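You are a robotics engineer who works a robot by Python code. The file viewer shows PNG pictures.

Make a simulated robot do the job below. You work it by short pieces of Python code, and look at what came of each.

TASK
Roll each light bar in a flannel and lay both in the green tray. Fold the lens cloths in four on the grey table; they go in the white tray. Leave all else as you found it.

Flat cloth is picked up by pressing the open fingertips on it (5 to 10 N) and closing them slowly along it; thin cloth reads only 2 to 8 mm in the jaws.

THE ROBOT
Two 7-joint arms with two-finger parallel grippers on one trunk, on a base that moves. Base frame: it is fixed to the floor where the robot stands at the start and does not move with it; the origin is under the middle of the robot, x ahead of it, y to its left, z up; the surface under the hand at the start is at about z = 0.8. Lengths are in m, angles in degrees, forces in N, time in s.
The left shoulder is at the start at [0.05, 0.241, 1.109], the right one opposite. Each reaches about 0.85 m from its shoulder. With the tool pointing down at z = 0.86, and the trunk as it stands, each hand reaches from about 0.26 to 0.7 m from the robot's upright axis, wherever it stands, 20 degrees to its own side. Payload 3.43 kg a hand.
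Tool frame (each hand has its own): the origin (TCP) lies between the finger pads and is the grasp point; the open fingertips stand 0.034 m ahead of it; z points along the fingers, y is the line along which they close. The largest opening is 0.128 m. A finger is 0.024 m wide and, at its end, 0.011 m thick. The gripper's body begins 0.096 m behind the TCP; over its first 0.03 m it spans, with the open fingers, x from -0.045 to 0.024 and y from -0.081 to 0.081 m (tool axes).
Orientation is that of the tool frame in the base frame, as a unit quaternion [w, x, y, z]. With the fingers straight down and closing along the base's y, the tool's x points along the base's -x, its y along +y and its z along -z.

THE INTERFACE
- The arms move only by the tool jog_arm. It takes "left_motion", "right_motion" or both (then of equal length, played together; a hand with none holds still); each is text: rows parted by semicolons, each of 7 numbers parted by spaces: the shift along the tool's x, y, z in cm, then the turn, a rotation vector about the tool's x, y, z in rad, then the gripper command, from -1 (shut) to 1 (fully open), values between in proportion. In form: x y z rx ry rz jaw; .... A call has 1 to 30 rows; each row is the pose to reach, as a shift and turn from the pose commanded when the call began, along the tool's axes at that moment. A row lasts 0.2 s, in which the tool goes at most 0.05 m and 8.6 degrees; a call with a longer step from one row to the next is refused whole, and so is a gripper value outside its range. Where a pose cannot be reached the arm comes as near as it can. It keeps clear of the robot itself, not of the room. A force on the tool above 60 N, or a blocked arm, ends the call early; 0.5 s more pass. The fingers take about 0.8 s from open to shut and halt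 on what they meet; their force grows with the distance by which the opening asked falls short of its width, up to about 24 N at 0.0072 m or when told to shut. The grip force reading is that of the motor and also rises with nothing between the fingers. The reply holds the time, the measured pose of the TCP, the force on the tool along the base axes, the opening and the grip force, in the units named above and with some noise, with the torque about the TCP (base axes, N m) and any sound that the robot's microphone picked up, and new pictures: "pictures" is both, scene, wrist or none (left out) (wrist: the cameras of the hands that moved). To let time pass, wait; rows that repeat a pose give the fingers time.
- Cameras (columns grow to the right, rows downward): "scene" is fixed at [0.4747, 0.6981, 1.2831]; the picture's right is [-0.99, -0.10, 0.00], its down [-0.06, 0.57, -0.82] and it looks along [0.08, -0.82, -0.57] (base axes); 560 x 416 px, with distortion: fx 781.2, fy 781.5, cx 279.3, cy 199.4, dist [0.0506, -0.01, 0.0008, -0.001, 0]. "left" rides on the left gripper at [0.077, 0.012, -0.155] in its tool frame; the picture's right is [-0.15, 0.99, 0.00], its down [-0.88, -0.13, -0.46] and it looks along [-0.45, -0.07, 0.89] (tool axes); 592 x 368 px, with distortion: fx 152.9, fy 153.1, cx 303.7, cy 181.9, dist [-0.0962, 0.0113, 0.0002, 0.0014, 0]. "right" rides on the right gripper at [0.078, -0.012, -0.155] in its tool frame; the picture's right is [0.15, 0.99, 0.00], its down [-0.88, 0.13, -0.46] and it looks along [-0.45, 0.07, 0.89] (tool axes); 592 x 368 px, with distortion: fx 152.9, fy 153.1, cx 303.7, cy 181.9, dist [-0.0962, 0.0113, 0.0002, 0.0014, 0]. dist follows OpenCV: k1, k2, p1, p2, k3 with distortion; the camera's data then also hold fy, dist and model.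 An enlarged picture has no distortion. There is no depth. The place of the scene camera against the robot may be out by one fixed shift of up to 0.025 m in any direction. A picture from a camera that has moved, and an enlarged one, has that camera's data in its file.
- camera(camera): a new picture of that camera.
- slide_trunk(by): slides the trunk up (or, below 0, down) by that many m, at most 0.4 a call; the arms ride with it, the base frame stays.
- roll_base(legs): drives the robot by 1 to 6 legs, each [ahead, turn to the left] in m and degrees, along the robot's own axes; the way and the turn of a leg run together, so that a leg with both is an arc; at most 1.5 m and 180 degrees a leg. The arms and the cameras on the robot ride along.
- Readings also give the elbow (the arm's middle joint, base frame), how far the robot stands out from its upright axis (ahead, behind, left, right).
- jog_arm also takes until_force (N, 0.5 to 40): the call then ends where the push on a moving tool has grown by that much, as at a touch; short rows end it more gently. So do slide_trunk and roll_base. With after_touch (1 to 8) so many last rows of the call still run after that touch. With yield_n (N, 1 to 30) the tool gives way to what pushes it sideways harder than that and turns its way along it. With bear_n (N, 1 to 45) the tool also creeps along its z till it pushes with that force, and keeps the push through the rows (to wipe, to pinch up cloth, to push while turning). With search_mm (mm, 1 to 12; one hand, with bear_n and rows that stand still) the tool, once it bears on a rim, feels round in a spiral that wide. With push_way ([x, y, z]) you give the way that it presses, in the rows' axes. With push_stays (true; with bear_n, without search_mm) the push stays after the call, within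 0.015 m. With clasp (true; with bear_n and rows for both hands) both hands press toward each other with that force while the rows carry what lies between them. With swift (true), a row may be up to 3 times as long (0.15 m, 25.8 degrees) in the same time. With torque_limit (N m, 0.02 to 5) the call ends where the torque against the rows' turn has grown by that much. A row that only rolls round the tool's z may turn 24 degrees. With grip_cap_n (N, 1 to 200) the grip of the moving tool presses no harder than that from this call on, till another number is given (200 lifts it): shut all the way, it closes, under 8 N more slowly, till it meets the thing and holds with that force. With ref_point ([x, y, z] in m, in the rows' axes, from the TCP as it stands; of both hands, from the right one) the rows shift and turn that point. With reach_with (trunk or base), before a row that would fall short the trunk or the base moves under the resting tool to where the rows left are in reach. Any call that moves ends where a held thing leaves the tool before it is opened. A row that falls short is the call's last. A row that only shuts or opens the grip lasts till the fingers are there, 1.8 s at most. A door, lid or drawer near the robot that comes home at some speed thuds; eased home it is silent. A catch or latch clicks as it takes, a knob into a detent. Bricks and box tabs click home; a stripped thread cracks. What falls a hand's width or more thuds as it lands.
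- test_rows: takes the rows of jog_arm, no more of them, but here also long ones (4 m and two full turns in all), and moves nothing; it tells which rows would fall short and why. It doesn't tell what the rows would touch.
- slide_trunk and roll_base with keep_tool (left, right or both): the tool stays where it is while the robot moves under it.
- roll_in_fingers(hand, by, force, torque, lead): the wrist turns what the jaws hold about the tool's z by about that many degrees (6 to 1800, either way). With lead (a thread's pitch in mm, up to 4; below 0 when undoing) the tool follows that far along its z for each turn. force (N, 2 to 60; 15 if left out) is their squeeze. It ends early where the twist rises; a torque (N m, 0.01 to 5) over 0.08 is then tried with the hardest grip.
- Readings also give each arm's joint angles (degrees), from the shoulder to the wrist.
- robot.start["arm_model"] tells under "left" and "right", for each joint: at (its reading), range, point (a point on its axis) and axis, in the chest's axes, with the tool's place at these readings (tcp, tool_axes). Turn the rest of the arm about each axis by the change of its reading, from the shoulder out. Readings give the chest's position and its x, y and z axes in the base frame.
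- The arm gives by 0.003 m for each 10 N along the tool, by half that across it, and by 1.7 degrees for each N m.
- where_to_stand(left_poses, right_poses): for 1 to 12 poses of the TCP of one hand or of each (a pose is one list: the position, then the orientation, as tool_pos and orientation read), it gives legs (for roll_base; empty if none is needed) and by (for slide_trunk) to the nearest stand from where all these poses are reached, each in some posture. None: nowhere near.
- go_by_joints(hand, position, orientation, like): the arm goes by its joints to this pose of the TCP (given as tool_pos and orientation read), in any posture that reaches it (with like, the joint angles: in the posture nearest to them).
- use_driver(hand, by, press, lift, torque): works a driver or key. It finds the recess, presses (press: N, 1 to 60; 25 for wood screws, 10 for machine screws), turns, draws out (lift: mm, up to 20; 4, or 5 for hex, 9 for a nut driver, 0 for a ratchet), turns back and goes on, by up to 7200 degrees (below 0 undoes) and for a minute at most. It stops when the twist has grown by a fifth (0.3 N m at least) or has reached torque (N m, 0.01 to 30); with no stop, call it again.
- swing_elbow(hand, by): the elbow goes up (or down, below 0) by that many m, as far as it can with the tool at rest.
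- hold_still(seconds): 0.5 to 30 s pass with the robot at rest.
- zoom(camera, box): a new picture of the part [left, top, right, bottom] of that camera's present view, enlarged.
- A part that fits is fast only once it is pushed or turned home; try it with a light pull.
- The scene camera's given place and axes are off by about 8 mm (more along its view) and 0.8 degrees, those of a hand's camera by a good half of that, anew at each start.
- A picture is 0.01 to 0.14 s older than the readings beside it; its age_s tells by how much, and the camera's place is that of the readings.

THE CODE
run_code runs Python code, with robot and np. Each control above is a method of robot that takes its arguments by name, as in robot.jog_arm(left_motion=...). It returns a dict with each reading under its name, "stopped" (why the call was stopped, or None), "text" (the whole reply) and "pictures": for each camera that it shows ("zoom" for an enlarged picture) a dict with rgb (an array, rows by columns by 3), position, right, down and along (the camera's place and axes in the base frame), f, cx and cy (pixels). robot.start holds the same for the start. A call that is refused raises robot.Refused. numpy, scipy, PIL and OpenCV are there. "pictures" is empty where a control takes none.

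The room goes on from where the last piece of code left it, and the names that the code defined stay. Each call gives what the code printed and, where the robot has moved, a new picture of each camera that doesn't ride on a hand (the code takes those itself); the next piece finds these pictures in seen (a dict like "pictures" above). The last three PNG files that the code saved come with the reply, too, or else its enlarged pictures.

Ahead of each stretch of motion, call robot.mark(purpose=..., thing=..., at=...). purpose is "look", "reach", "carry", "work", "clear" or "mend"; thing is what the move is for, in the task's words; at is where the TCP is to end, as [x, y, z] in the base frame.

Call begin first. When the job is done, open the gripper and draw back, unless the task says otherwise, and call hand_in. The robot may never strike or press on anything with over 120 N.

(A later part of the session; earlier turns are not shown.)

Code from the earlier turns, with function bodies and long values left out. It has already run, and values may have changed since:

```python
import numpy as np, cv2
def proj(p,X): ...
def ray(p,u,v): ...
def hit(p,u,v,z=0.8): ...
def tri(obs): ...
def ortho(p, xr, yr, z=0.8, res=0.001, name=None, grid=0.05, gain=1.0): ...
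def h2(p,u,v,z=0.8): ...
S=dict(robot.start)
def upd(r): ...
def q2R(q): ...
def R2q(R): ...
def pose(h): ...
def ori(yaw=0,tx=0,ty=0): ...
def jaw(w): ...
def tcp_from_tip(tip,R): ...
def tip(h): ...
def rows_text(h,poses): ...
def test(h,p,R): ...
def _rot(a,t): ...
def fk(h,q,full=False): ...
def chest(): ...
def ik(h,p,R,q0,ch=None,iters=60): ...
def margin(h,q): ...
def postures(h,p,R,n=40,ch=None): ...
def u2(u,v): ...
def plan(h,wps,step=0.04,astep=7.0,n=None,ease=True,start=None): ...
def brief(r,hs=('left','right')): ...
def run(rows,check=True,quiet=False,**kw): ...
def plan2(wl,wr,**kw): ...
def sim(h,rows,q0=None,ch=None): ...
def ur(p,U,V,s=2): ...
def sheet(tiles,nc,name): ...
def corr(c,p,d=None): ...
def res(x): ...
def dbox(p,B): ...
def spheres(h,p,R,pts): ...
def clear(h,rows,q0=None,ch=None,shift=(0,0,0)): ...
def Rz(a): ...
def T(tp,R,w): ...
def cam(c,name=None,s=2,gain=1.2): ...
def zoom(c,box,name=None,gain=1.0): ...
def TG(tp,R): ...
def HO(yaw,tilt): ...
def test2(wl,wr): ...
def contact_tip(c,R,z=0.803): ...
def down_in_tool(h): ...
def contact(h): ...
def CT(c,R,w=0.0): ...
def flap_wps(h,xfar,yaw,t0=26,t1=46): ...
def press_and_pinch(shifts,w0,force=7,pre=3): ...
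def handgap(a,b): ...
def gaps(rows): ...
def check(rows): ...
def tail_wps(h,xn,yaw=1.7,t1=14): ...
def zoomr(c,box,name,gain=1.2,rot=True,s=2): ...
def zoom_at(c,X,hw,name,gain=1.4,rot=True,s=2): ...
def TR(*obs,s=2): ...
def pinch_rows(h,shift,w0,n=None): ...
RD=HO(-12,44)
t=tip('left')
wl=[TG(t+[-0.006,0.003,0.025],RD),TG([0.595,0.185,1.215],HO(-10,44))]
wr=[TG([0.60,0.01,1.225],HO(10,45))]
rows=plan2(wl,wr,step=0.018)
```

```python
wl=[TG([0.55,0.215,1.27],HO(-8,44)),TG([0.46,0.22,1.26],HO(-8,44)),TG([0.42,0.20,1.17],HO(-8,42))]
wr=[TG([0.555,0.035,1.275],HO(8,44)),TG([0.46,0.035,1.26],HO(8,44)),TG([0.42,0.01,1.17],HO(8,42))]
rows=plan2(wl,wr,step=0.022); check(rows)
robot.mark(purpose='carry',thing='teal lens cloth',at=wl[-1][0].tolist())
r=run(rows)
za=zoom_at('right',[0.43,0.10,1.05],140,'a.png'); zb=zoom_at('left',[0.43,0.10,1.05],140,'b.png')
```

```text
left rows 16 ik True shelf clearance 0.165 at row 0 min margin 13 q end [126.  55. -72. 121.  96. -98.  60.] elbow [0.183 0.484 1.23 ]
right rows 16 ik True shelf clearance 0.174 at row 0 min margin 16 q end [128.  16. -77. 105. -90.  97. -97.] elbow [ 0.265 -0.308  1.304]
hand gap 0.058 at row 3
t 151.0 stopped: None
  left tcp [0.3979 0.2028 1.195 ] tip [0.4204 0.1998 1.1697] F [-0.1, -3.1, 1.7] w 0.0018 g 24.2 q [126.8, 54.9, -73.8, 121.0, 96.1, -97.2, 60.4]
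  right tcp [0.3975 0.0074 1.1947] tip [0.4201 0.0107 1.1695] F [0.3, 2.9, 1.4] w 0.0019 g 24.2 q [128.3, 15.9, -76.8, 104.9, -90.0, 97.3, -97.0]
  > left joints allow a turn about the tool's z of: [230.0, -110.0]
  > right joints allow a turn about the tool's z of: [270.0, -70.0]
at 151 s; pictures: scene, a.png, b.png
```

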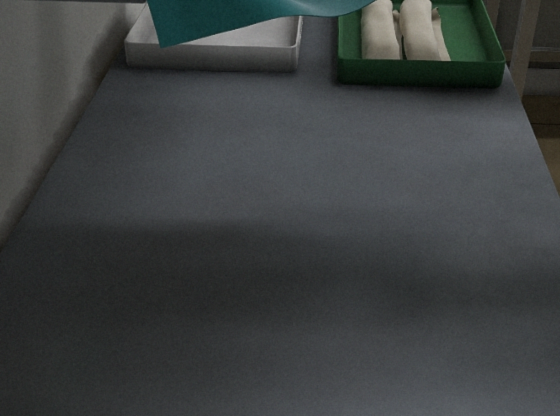

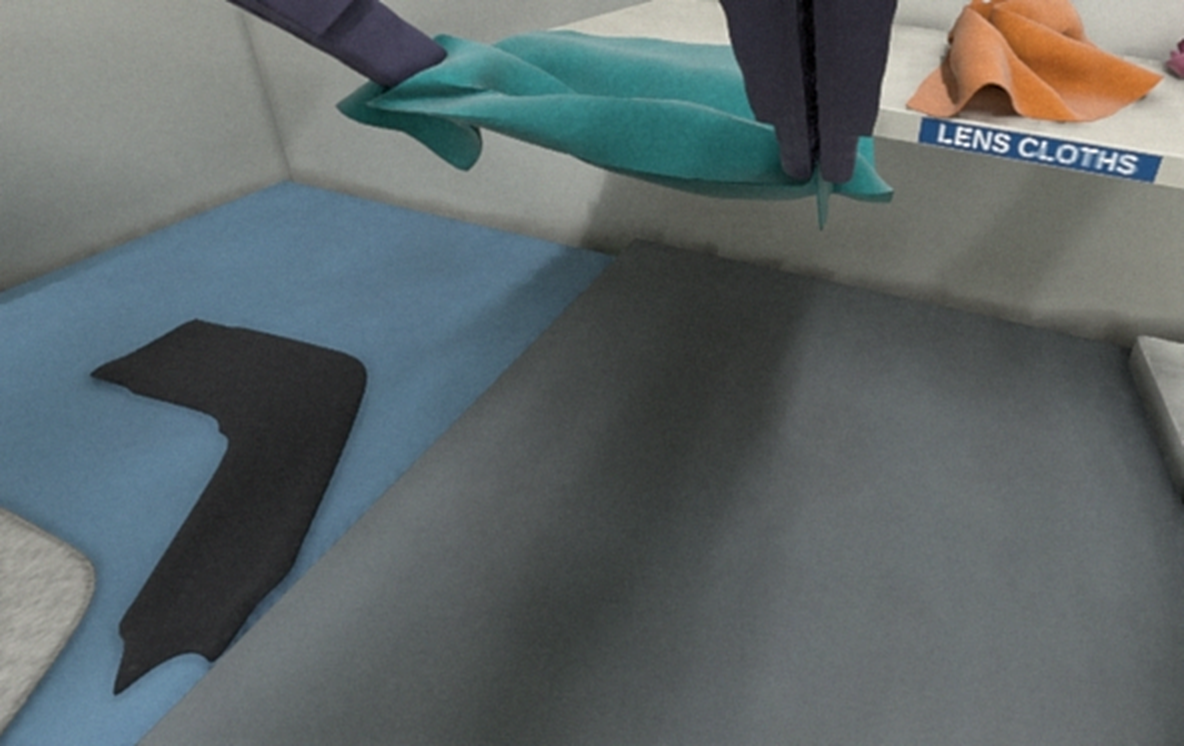

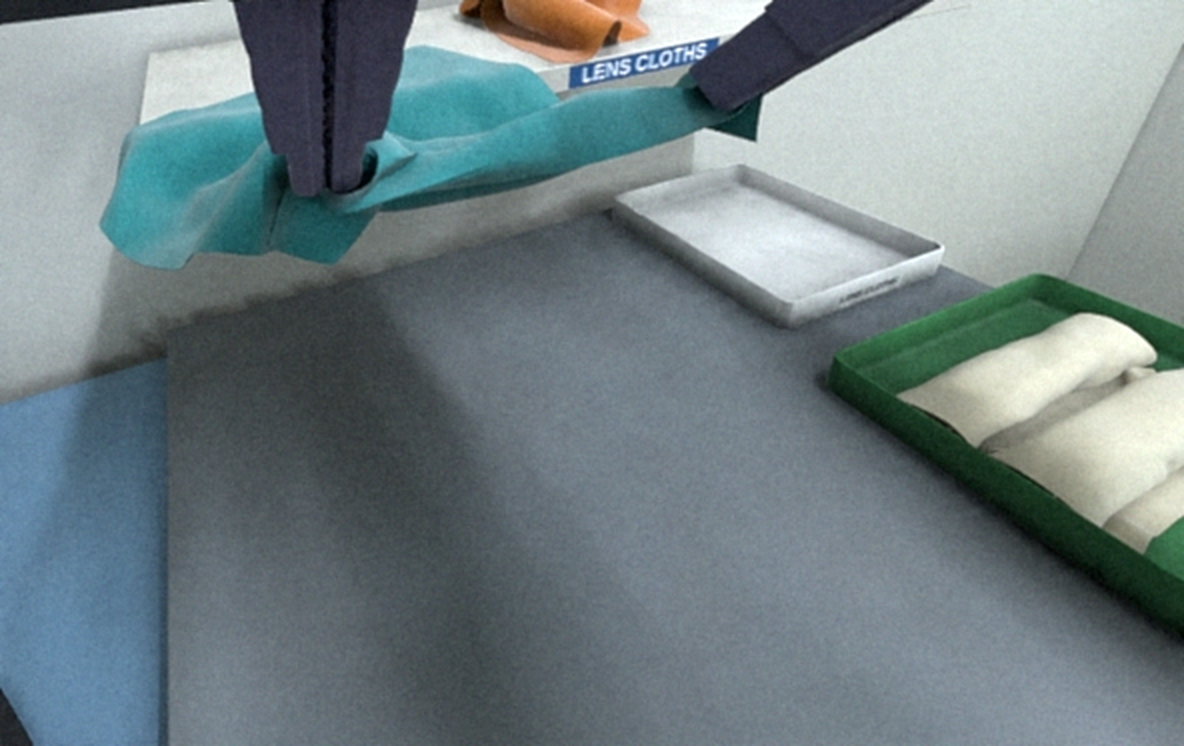

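```python
wl=[TG([0.385,0.165,1.13],HO(-8,36)),TG([0.385,0.135,1.085],HO(-8,36))]
wr=[TG([0.385,-0.021,1.13],HO(8,36)),TG([0.385,-0.051,1.085],HO(8,36))]
rows=plan2(wl,wr,step=0.02); check(rows)
robot.mark(purpose='carry',thing='teal lens cloth',at=wl[-1][0].tolist())
r=run(rows)
za=zoom_at('right',[0.40,0.04,0.99],150,'a.png'); zb=zoom_at('left',[0.40,0.04,0.99],150,'b.png')
```

```text
left rows 8 ik True shelf clearance 0.213 at row 7 min margin 13 q end [123.  46. -78. 131.  96. -94.  79.] elbow [0.219 0.451 1.24 ]
right rows 8 ik True shelf clearance 0.213 at row 7 min margin 16 q end [122.  28. -78. 124. -88.  96. -91.] elbow [ 0.269 -0.368  1.263]
hand gap 0.060 at row 6
t 153.1 stopped: None
  left tcp [0.3648 0.1376 1.1118] tip [0.3846 0.1349 1.0843] F [-1.2, -1.2, 0.1] w 0.0018 g 24.2 q [123.2, 46.0, -78.4, 131.3, 95.5, -93.9, 79.3]
  right tcp [ 0.3652 -0.0548  1.113 ] tip [ 0.385  -0.0521  1.0855] F [-1.1, -0.2, 0.5] w 0.0019 g 23.9 q [121.3, 27.9, -77.3, 123.8, -87.9, 96.4, -90.8]
  > left joints allow a turn about the tool's z of: [250.0, -90.0]
  > right joints allow a turn about the tool's z of: [260.0, -80.0]
at 154 s; pictures: scene, a.png, b.png
```

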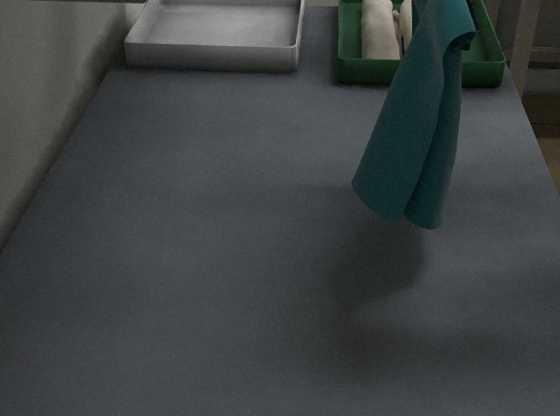

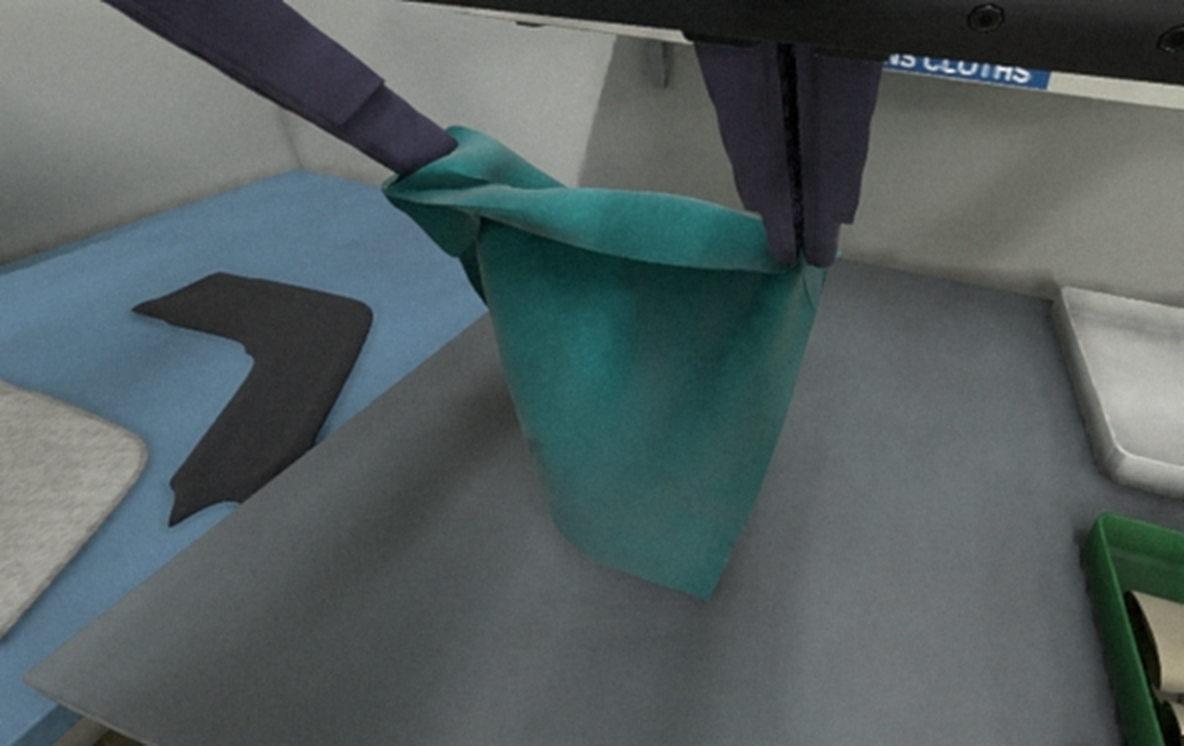

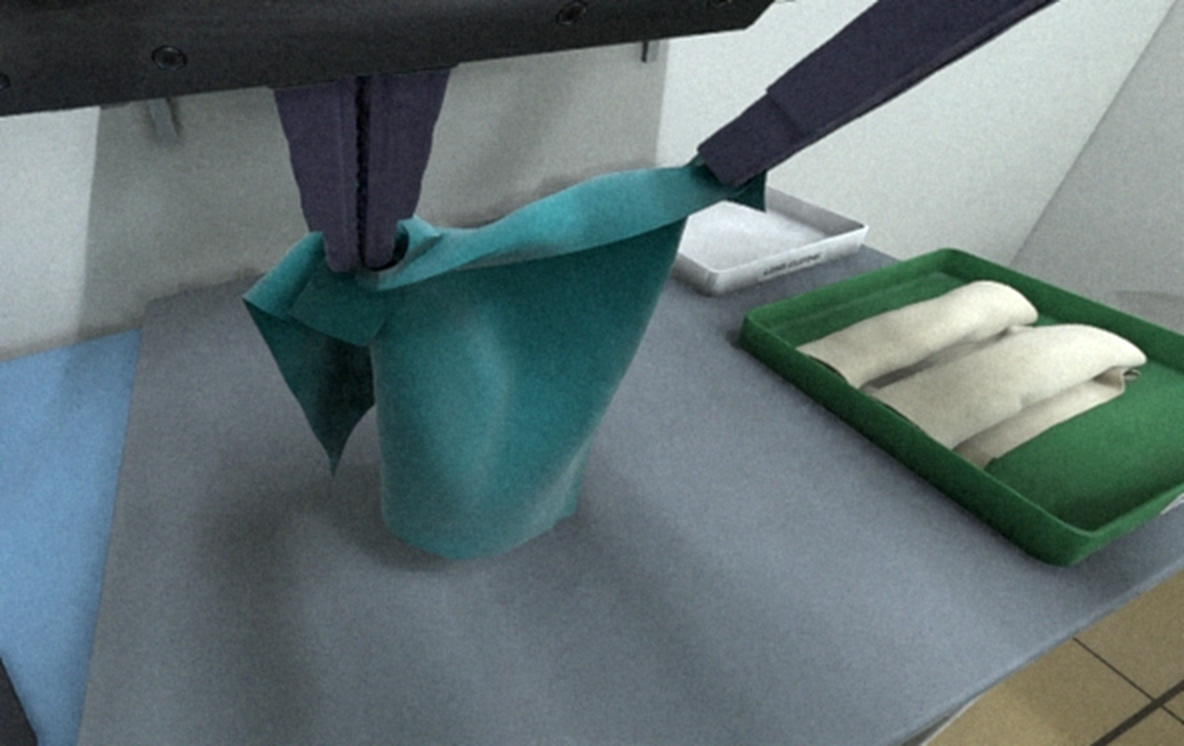

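```python
p,R=pose('left'); j=jaw(0.04)
rl=[(p,R,j),(p+[-0.003,0.002,0.005],R,j),(p+[-0.008,0.012,0.015],R,j)]
rl+=plan('left',[T([0.385,0.20,1.08],Rz(-50)*ori(0,42,0),0.04),T([0.40,0.17,1.00],ori(-90,0,-58),0.04)],start=rl[-1])
pr,Rr=pose('right')
rr=[(pr,Rr,-1)]*3+plan('right',[TG([0.41,-0.03,1.18],HO(8,40))],n=len(rl)-3)
rows={'left':rl,'right':rr}; check(rows)
robot.mark(purpose='mend',thing='teal lens cloth',at=rl[-1][0].tolist())
r=run(rows)
za=zoom_at('right',[0.41,-0.02,1.0],130,'a.png'); zb=zoom_at('left',[0.41,-0.02,1.0],130,'b.png'); zs_=zoom('scene',[290,0,560,200],'c.png',2.0)
```

```text
left rows 19 ik True shelf clearance 0.069 at row 18 min margin 11 q end [ 86.  74. -80. 105. 142. -68. -67.] elbow [0.133 0.534 1.108]
right rows 19 ik True shelf clearance 0.213 at row 0 min margin 15 q end [ 128.   22.  -74.  108.  -86.  100. -100.] elbow [ 0.257 -0.341  1.298]
hand gap 0.061 at row 0
t 158.8 stopped: None
  left tcp [0.401  0.1989 1.0186] tip [0.4009 0.17   1.0006] F [2.5, -1.3, 1.9] w 0.0398 g 0.0 q [86.4, 73.8, -79.9, 104.4, 142.6, -68.7, -67.2]
  right tcp [ 0.3889 -0.0321  1.2062] tip [ 0.4105 -0.0291  1.1801] F [-1.1, 0.0, -2.3] w 0.0019 g 23.8 q [128.8, 22.0, -74.4, 107.1, -85.7, 99.9, -100.9]
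  > left joints allow a turn about the tool's z of: [110.0, -250.0]
  > right joints allow a turn about the tool's z of: [270.0, -70.0]
at 160 s; pictures: scene, a.png, b.png, c.png
```

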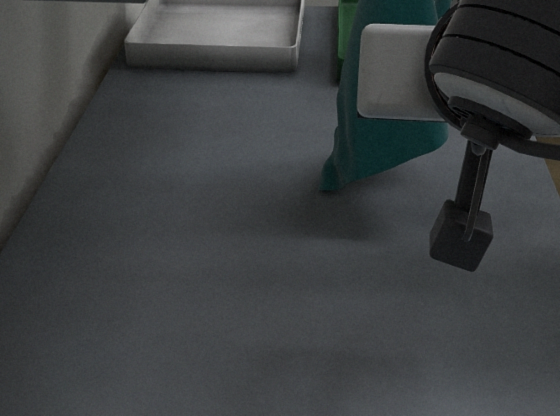

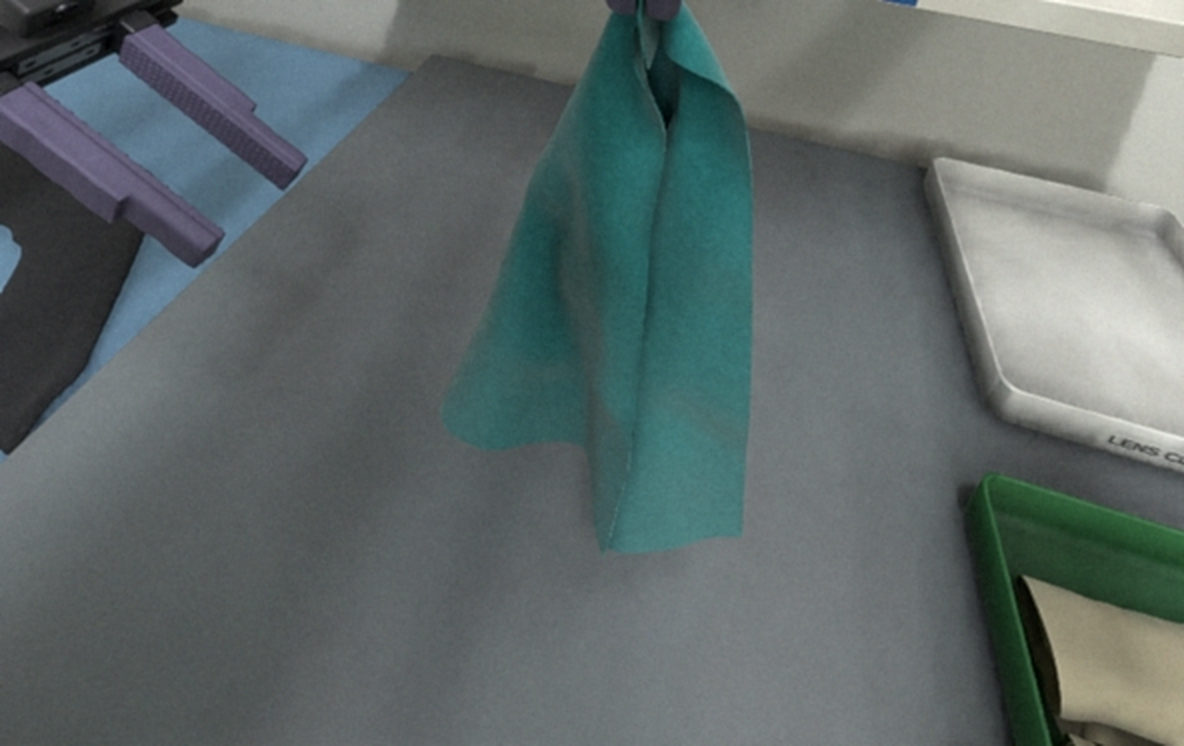

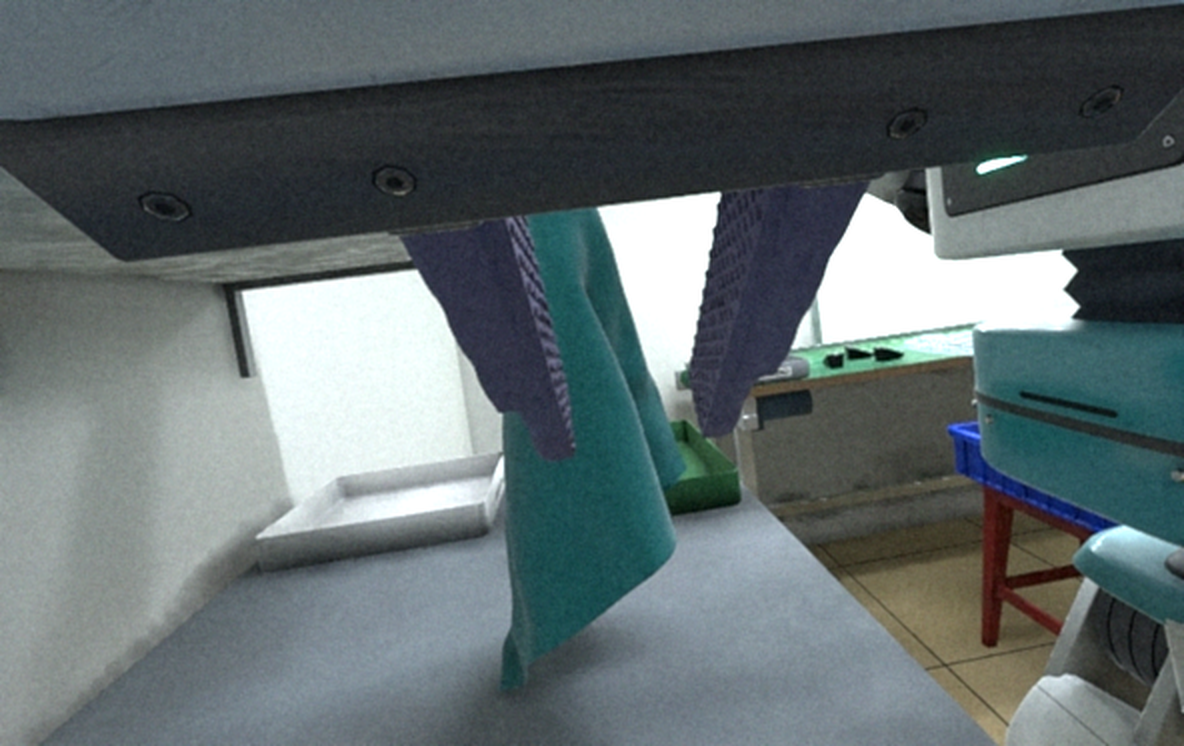

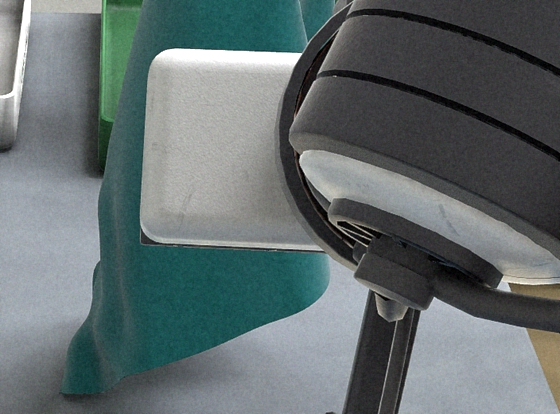

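```python
Dx,e=TR((za,604,551),(zb,683,474)); print(Dx,e)
zd1=zoom_at('right',Dx+[0,0,0.02],48,'a.png',gain=1.7); zd2=zoom_at('left',Dx+[0,0,0.02],40,'b.png',gain=1.9)
```

```text
[ 0.3603 -0.0469  0.9124] 0.6
at 160 s; pictures: a.png, b.png
```

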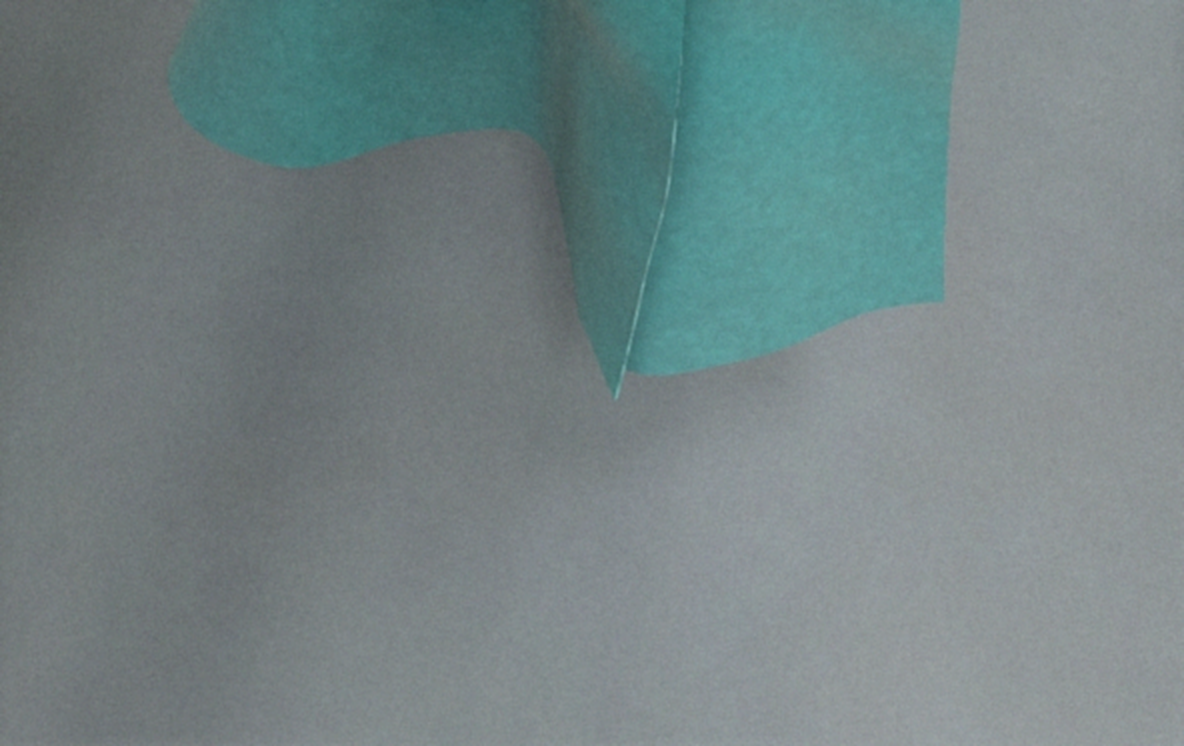

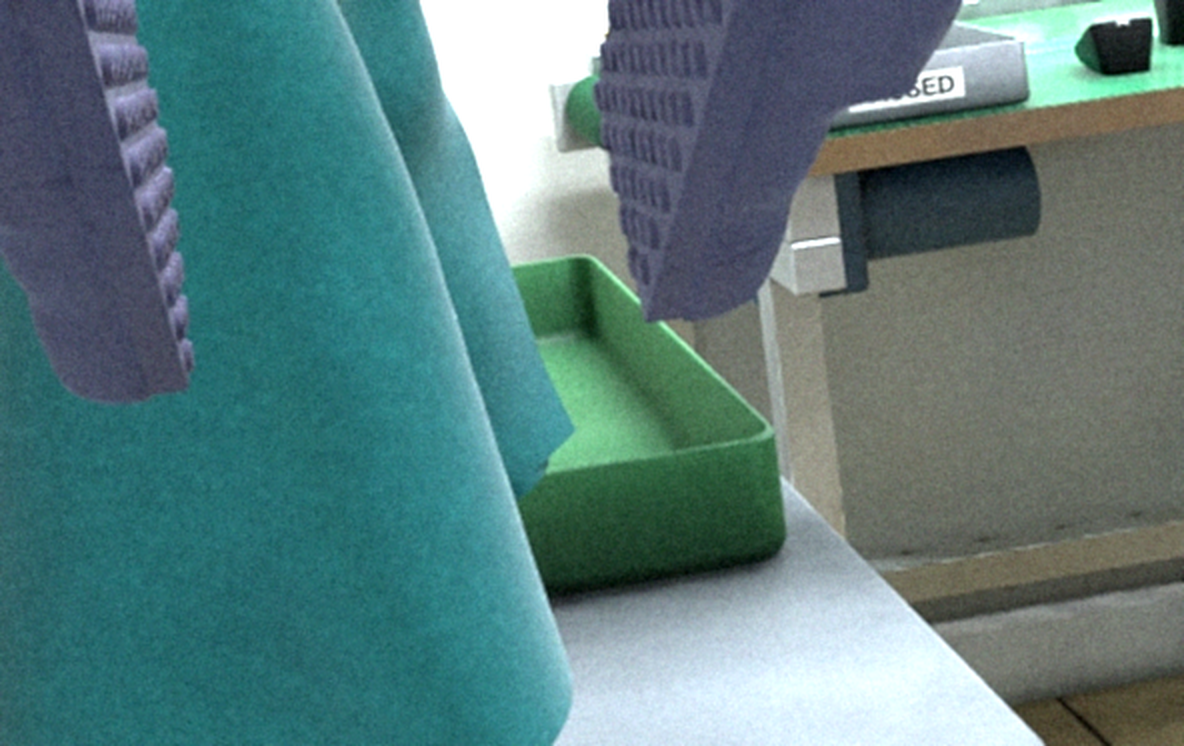

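```python
sh=np.array([0.06,0.06,0.015]); Dn=Dx+sh
RD=HO(8,50)
wl=[T([0.37,0.10,0.98],Rz(-35)*ori(0,48,0),0.035),T(Dn+[-0.04,-0.003,0.03],RD,0.03)]
pr,Rr=pose('right'); wr=[(pr+sh,Rr,-1)]
rows=plan2(wl,wr,step=0.025); g=check(rows)
robot.mark(purpose='reach',thing='teal lens cloth',at=wl[-1][0].tolist())
if g>0.02: r=run(rows)
zd1=zoom_at('right',Dn+[0,0,0.02],60,'a.png',gain=1.7); zd2=zoom_at('left',Dn+[0,0,0.02],60,'b.png',gain=1.9); zs_=zoom_at('scene',Dn+[0.02,0,0.0],80,'c.png',gain=2.2)
```

```text
left rows 18 ik False shelf clearance 0.074 at row 0 min margin 0 q end [ 102.    2.  -92.  129.   61. -115.  128.] elbow [0.333 0.233 1.176]
right rows 18 ik True shelf clearance 0.203 at row 17 min margin 15 q end [ 128.   10.  -78.   88.  -91.   96. -109.] elbow [ 0.271 -0.275  1.304]
hand gap 0.134 at row 15
NOT RUN: left hand would fall short: row 8, 9, 10, 11, 12, 13, 14, 15, 16, 17, 18 (row 8: joint 4 at its end (1 is at the shoulder); short by 0.009 m and 5.0 degrees; another posture of the arm reaches the last pose; with reach_with the robot looks for a place from which the rows are in reach)
at 160 s; pictures: scene, a.png, b.png, c.png
```

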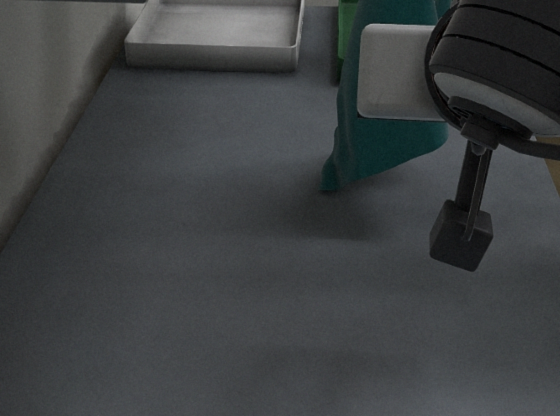

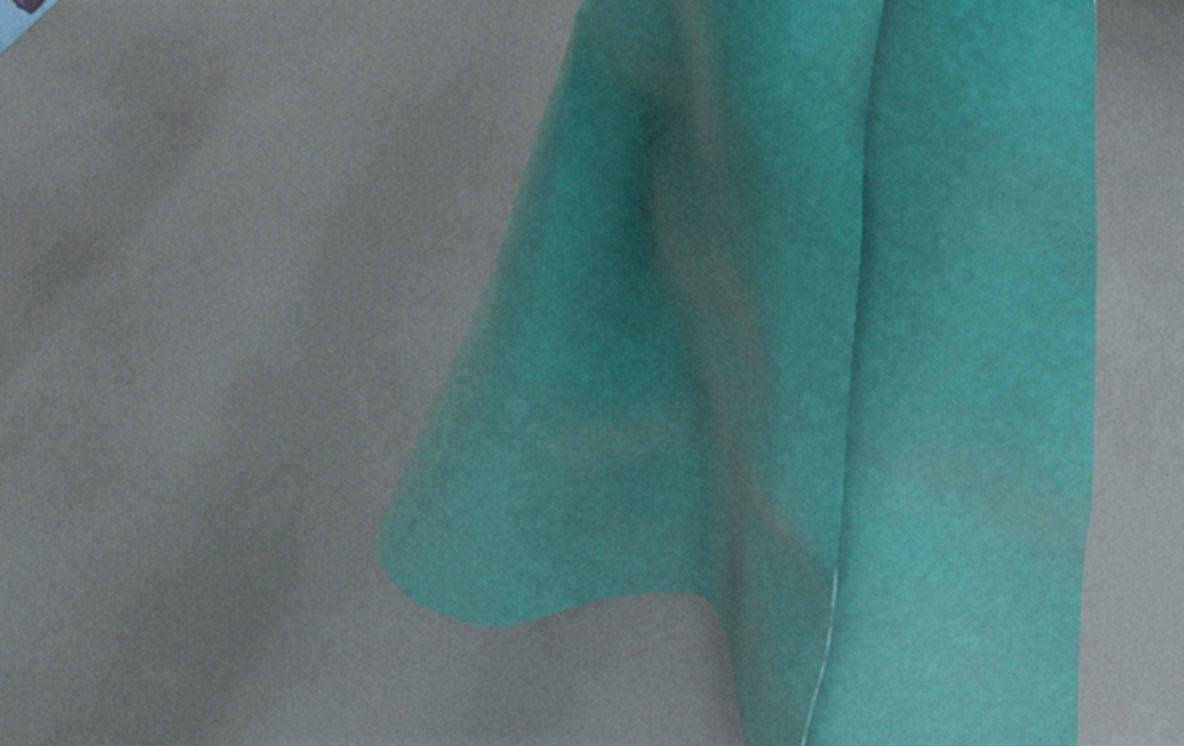

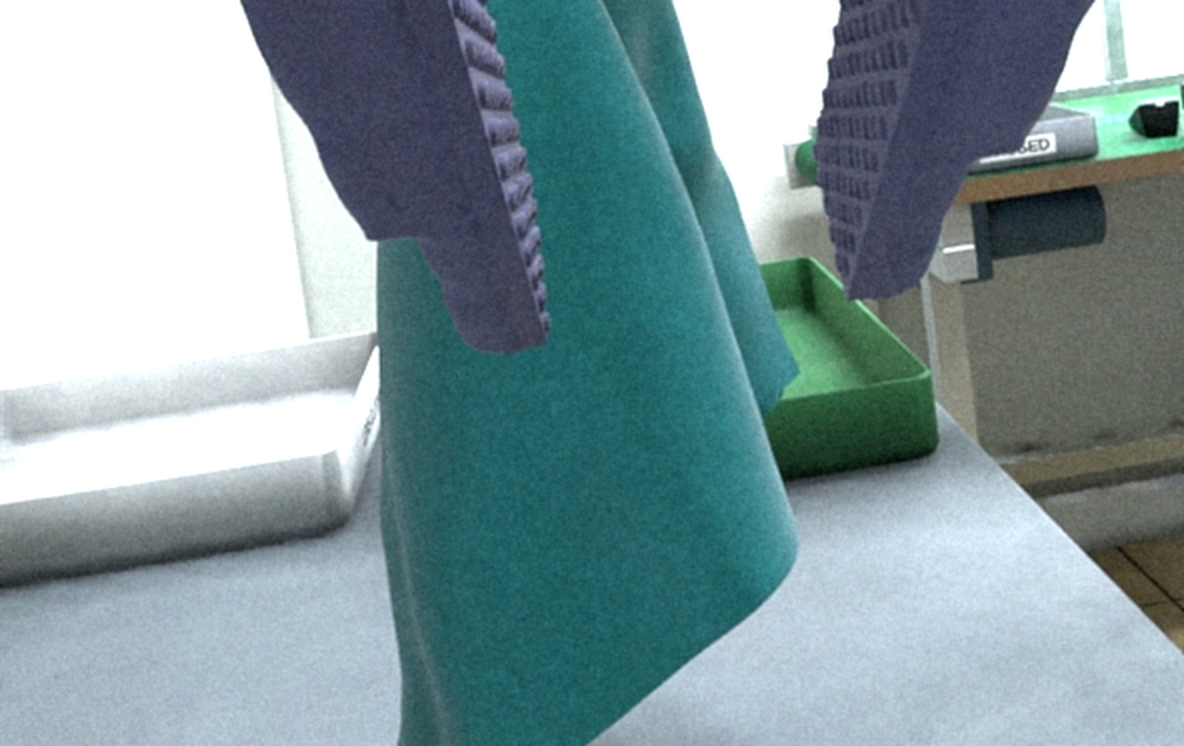

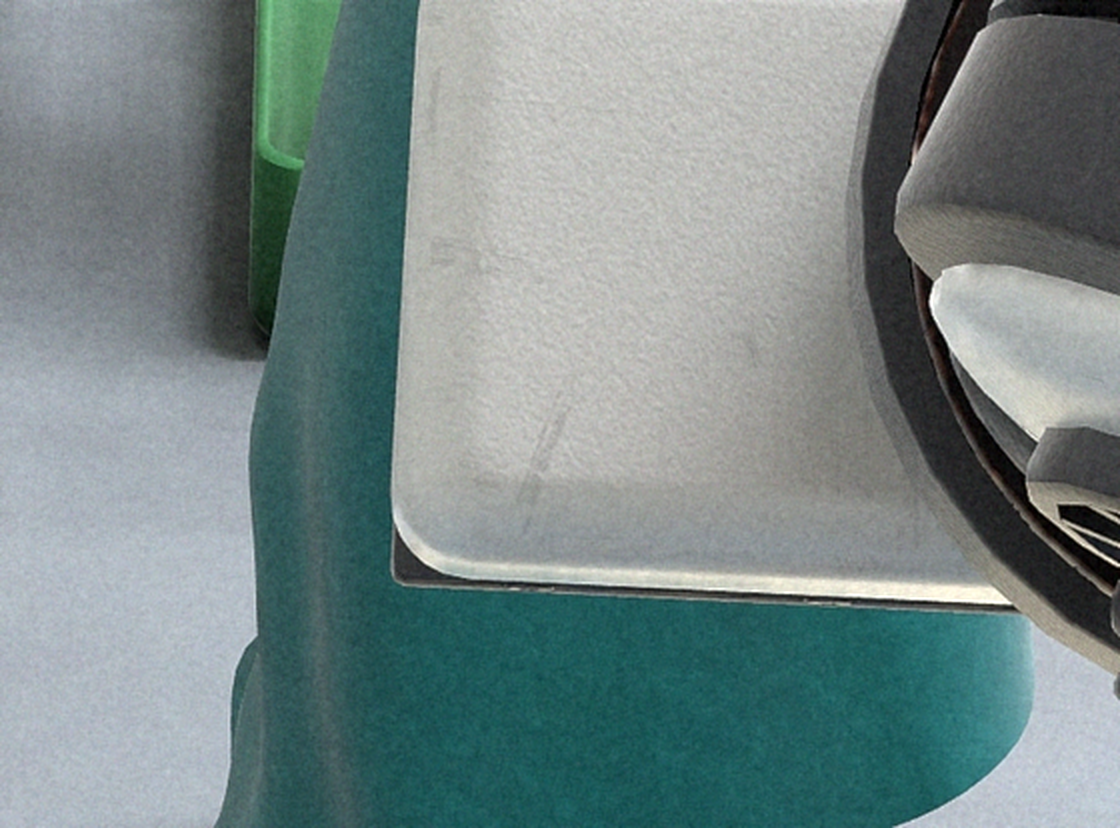

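```python
for back,sh,til in [(0.08,[0.03,0.05,0.015],45),(0.08,[0.05,0.06,0.015],50),(0.10,[0.05,0.06,0.015],50)]:
    ch=(chest()[0]-[back,0,0],np.eye(3)); Dn=Dx+sh; RD=HO(8,til)
    wl=[T([0.38,0.10,0.98],Rz(-40)*ori(0,45,0),0.035),T(Dn+[-0.035,-0.003,0.03],RD,0.03)]
    q0,_=ik('left',*pose('left'),S['left_joint angles'],ch)
    clear('left',plan('left',wl),q0,ch)
```

```text
left rows 18 ik True shelf clearance 0.073 at row 0 min margin 9 q end [ 107.    7.  -95.  118.   64. -101.  117.] elbow [0.247 0.259 1.198]
left rows 18 ik True shelf clearance 0.073 at row 0 min margin 9 q end [ 104.    8.  -97.  120.   56. -103.  116.] elbow [0.251 0.266 1.183]
left rows 18 ik True shelf clearance 0.073 at row 0 min margin 13 q end [ 105.    9.  -98.  117.   55. -100.  114.] elbow [0.229 0.271 1.188]
at 160 s; pictures: none, as the robot has not moved
```

```python
sh=np.array([0.04,0.05,0.015]); Dn=Dx+sh; RD=HO(8,48)
wl=[T([0.375,0.10,0.98],Rz(-40)*ori(0,45,0),0.035),T(Dn+[-0.035,-0.003,0.03],RD,0.03)]
robot.mark(purpose='reach',thing='teal lens cloth',at=wl[-1][0].tolist())
r=upd(robot.roll_base(legs=[[-0.08,0]],keep_tool='both')); brief(r); print(S['chest position'])
pr,Rr=pose('right'); wr=[(tcp_from_tip(np.array([0.4105,-0.0291,1.1801])+sh,Rr),Rr,-1)]
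rows=plan2(wl,wr,step=0.025); g=check(rows)
r=run(rows) if g>0.02 else None
if r:
    zd1=zoom_at('right',Dn+[0,0,0.02],60,'a.png',gain=1.7); zd2=zoom_at('left',Dn+[0,0,0.01],60,'b.png',gain=1.9); zs_=zoom_at('scene',Dn+[0.02,0,0.0],80,'c.png',gain=2.2)
```

```text
t 162.3 stopped: None
  left tcp [0.4006 0.1991 1.0193] tip [0.4005 0.1702 1.0013] F [1.2, -1.7, 3.1] w 0.0398 g 0.1 q [87.3, 60.3, -80.2, 84.1, 141.8, -74.4, -71.0]
  right tcp [ 0.388  -0.0325  1.2059] tip [ 0.4097 -0.0295  1.1799] F [-2.3, 0.4, -1.1] w 0.0019 g 24.2 q [124.3, 20.6, -78.4, 95.4, -92.9, 95.3, -112.3]
[-0.1005, 0.0, 1.1116]
left rows 18 ik True shelf clearance 0.074 at row 0 min margin 8 q end [ 105.    6.  -96.  118.   59. -103.  117.] elbow [0.25  0.257 1.189]
right rows 18 ik True shelf clearance 0.217 at row 17 min margin 20 q end [ 124.    9.  -80.   78.  -95.   93. -118.] elbow [ 0.202 -0.271  1.289]
hand gap 0.119 at row 15
t 166.6 stopped: None
  left tcp [ 0.3405 -0.0028  0.9803] tip [0.3656 0.0007 0.9576] F [-1.1, -0.2, 2.0] w 0.0308 g 0.1 q [107.2, 6.3, -97.7, 118.6, 60.4, -100.7, 118.4]
  right tcp [0.4291 0.018  1.2209] tip [0.4508 0.021  1.1949] F [-1.2, -0.7, -0.4] w 0.0019 g 24.1 q [124.4, 9.2, -80.1, 78.2, -95.3, 93.1, -118.2]
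  > left joints allow a turn about the tool's z of: [300.0, -60.0]
  > right joints allow a turn about the tool's z of: [300.0, -50.0]
at 168 s; pictures: scene, a.png, b.png, c.png
```

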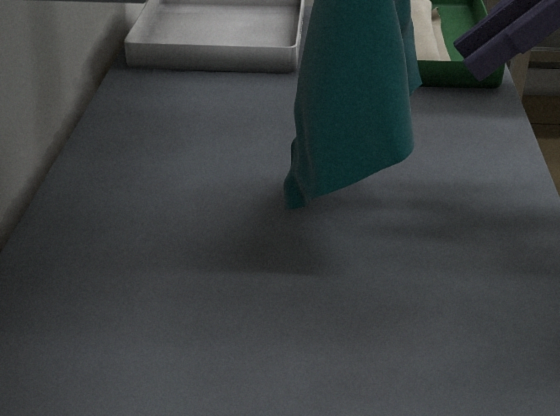

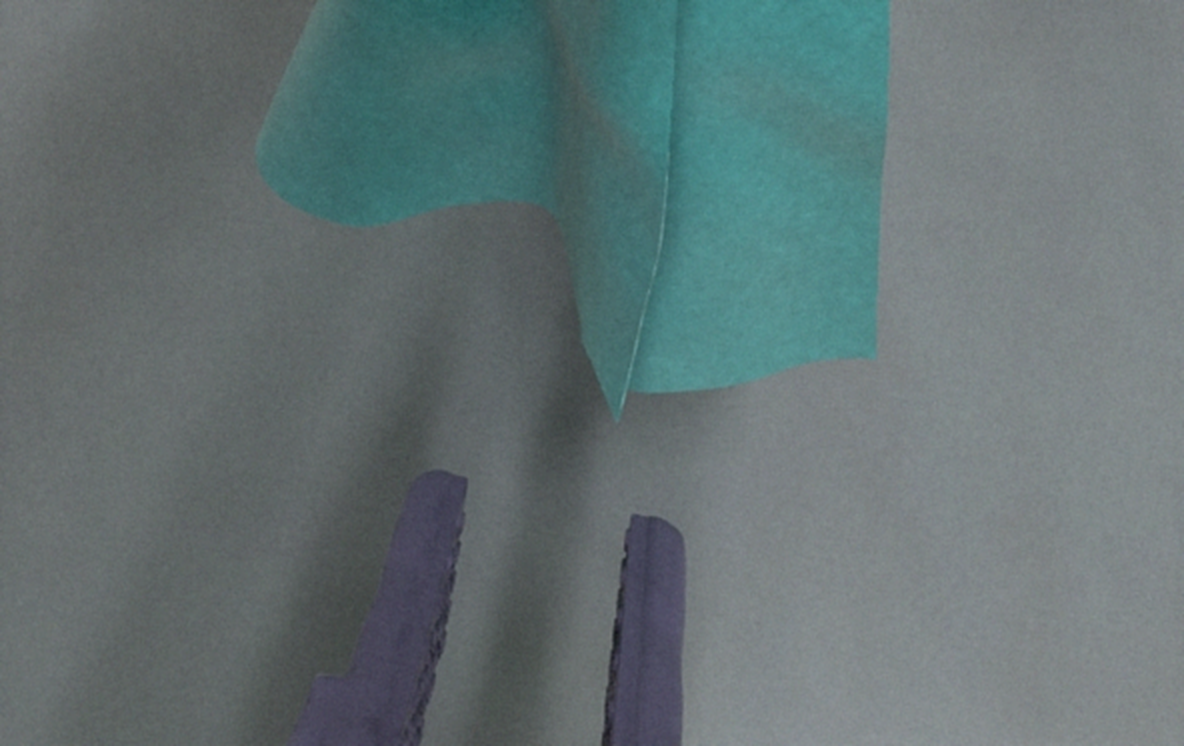

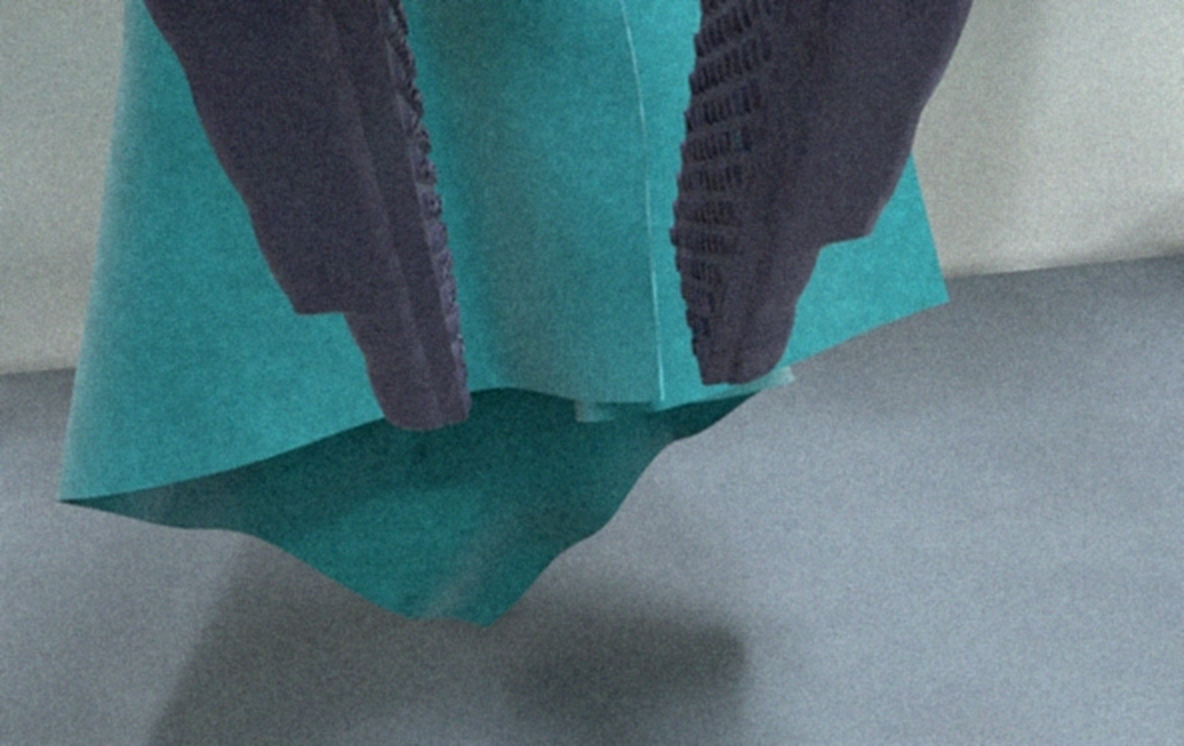

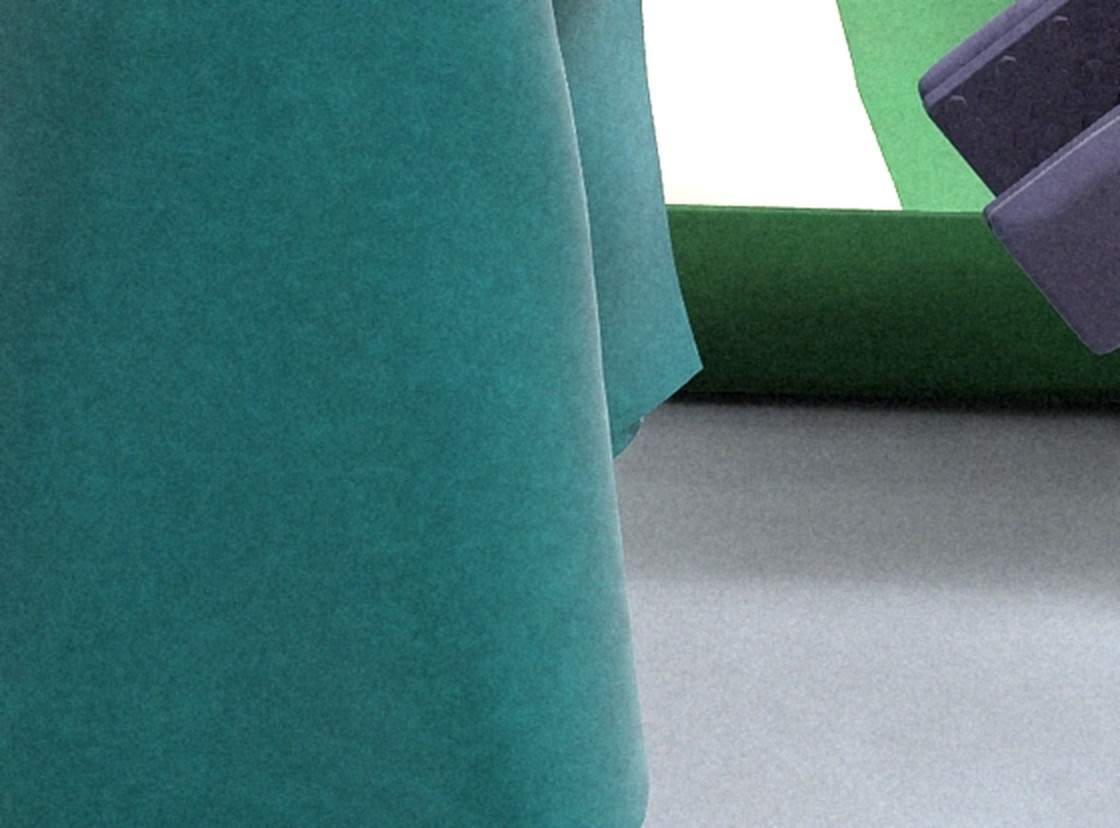

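```python
_zoom_at=zoom_at
def zoom_at(c,X,hw,name,gain=1.4,rot=True,s=2):
    p=_zoom_at(c,X,hw,name,gain,rot,s); p['rot']=bool(rot and c!='scene'); p['s']=s; return p
def px(p,U,V):
    s=p.get('s',2)
    return ur(p,U,V,s) if p.get('rot',True) else ((U+.5)/s-.5,(V+.5)/s-.5)
def TR(*obs):
    X,e=tri([(p,*px(p,U,V)) for p,U,V in obs]); return np.round(X,4),np.round(np.abs(e).max(),1)
zs_['rot']=False
D1=TR((zd1,618,421),(zd2,664,402)); print(D1,TR((zd1,618,421),(zd2,664,402),(zs_,703,368)),'B',TR((zd1,877,357),(zd2,949,302)))
D=D1[0]
front=lambda R: -0.012*R.apply([1,0,0])   # from tip centre to the finger's upper front corner
tg=D+[0.016,0.007,0.015]-front(RD); print(tg)
rows={'left':plan('left',[T(tg+[-0.02,-0.003,0.008],RD,0.026),T(tg,RD,0.026)],step=0.012)}
robot.mark(purpose='reach',thing='teal lens cloth',at=rows['left'][-1][0].tolist())
r=run(rows)
zd1=zoom_at('right',D,32,'a.png',gain=1.7); zd2=zoom_at('left',D,45,'b.png',gain=1.9)
```

```text
(array([ 0.3985, -0.0077,  0.9294]), np.float64(6.5)) (array([ 0.3998, -0.008 ,  0.9296]), np.float64(6.2)) B (array([ 0.4254, -0.062 ,  0.9322]), np.float64(1.2))
[ 0.4065 -0.0018  0.9355]
t 169.3 stopped: None
  left tcp [ 0.3814 -0.0053  0.9578] tip [ 0.4064 -0.0018  0.9351] F [-1.6, -0.8, 0.7] w 0.0278 g 0.0 q [104.2, 7.0, -101.2, 112.1, 55.4, -95.4, 113.9]
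  > left joints allow a turn about the tool's z of: [300.0, -80.0]
at 170 s; pictures: scene, a.png, b.png
```

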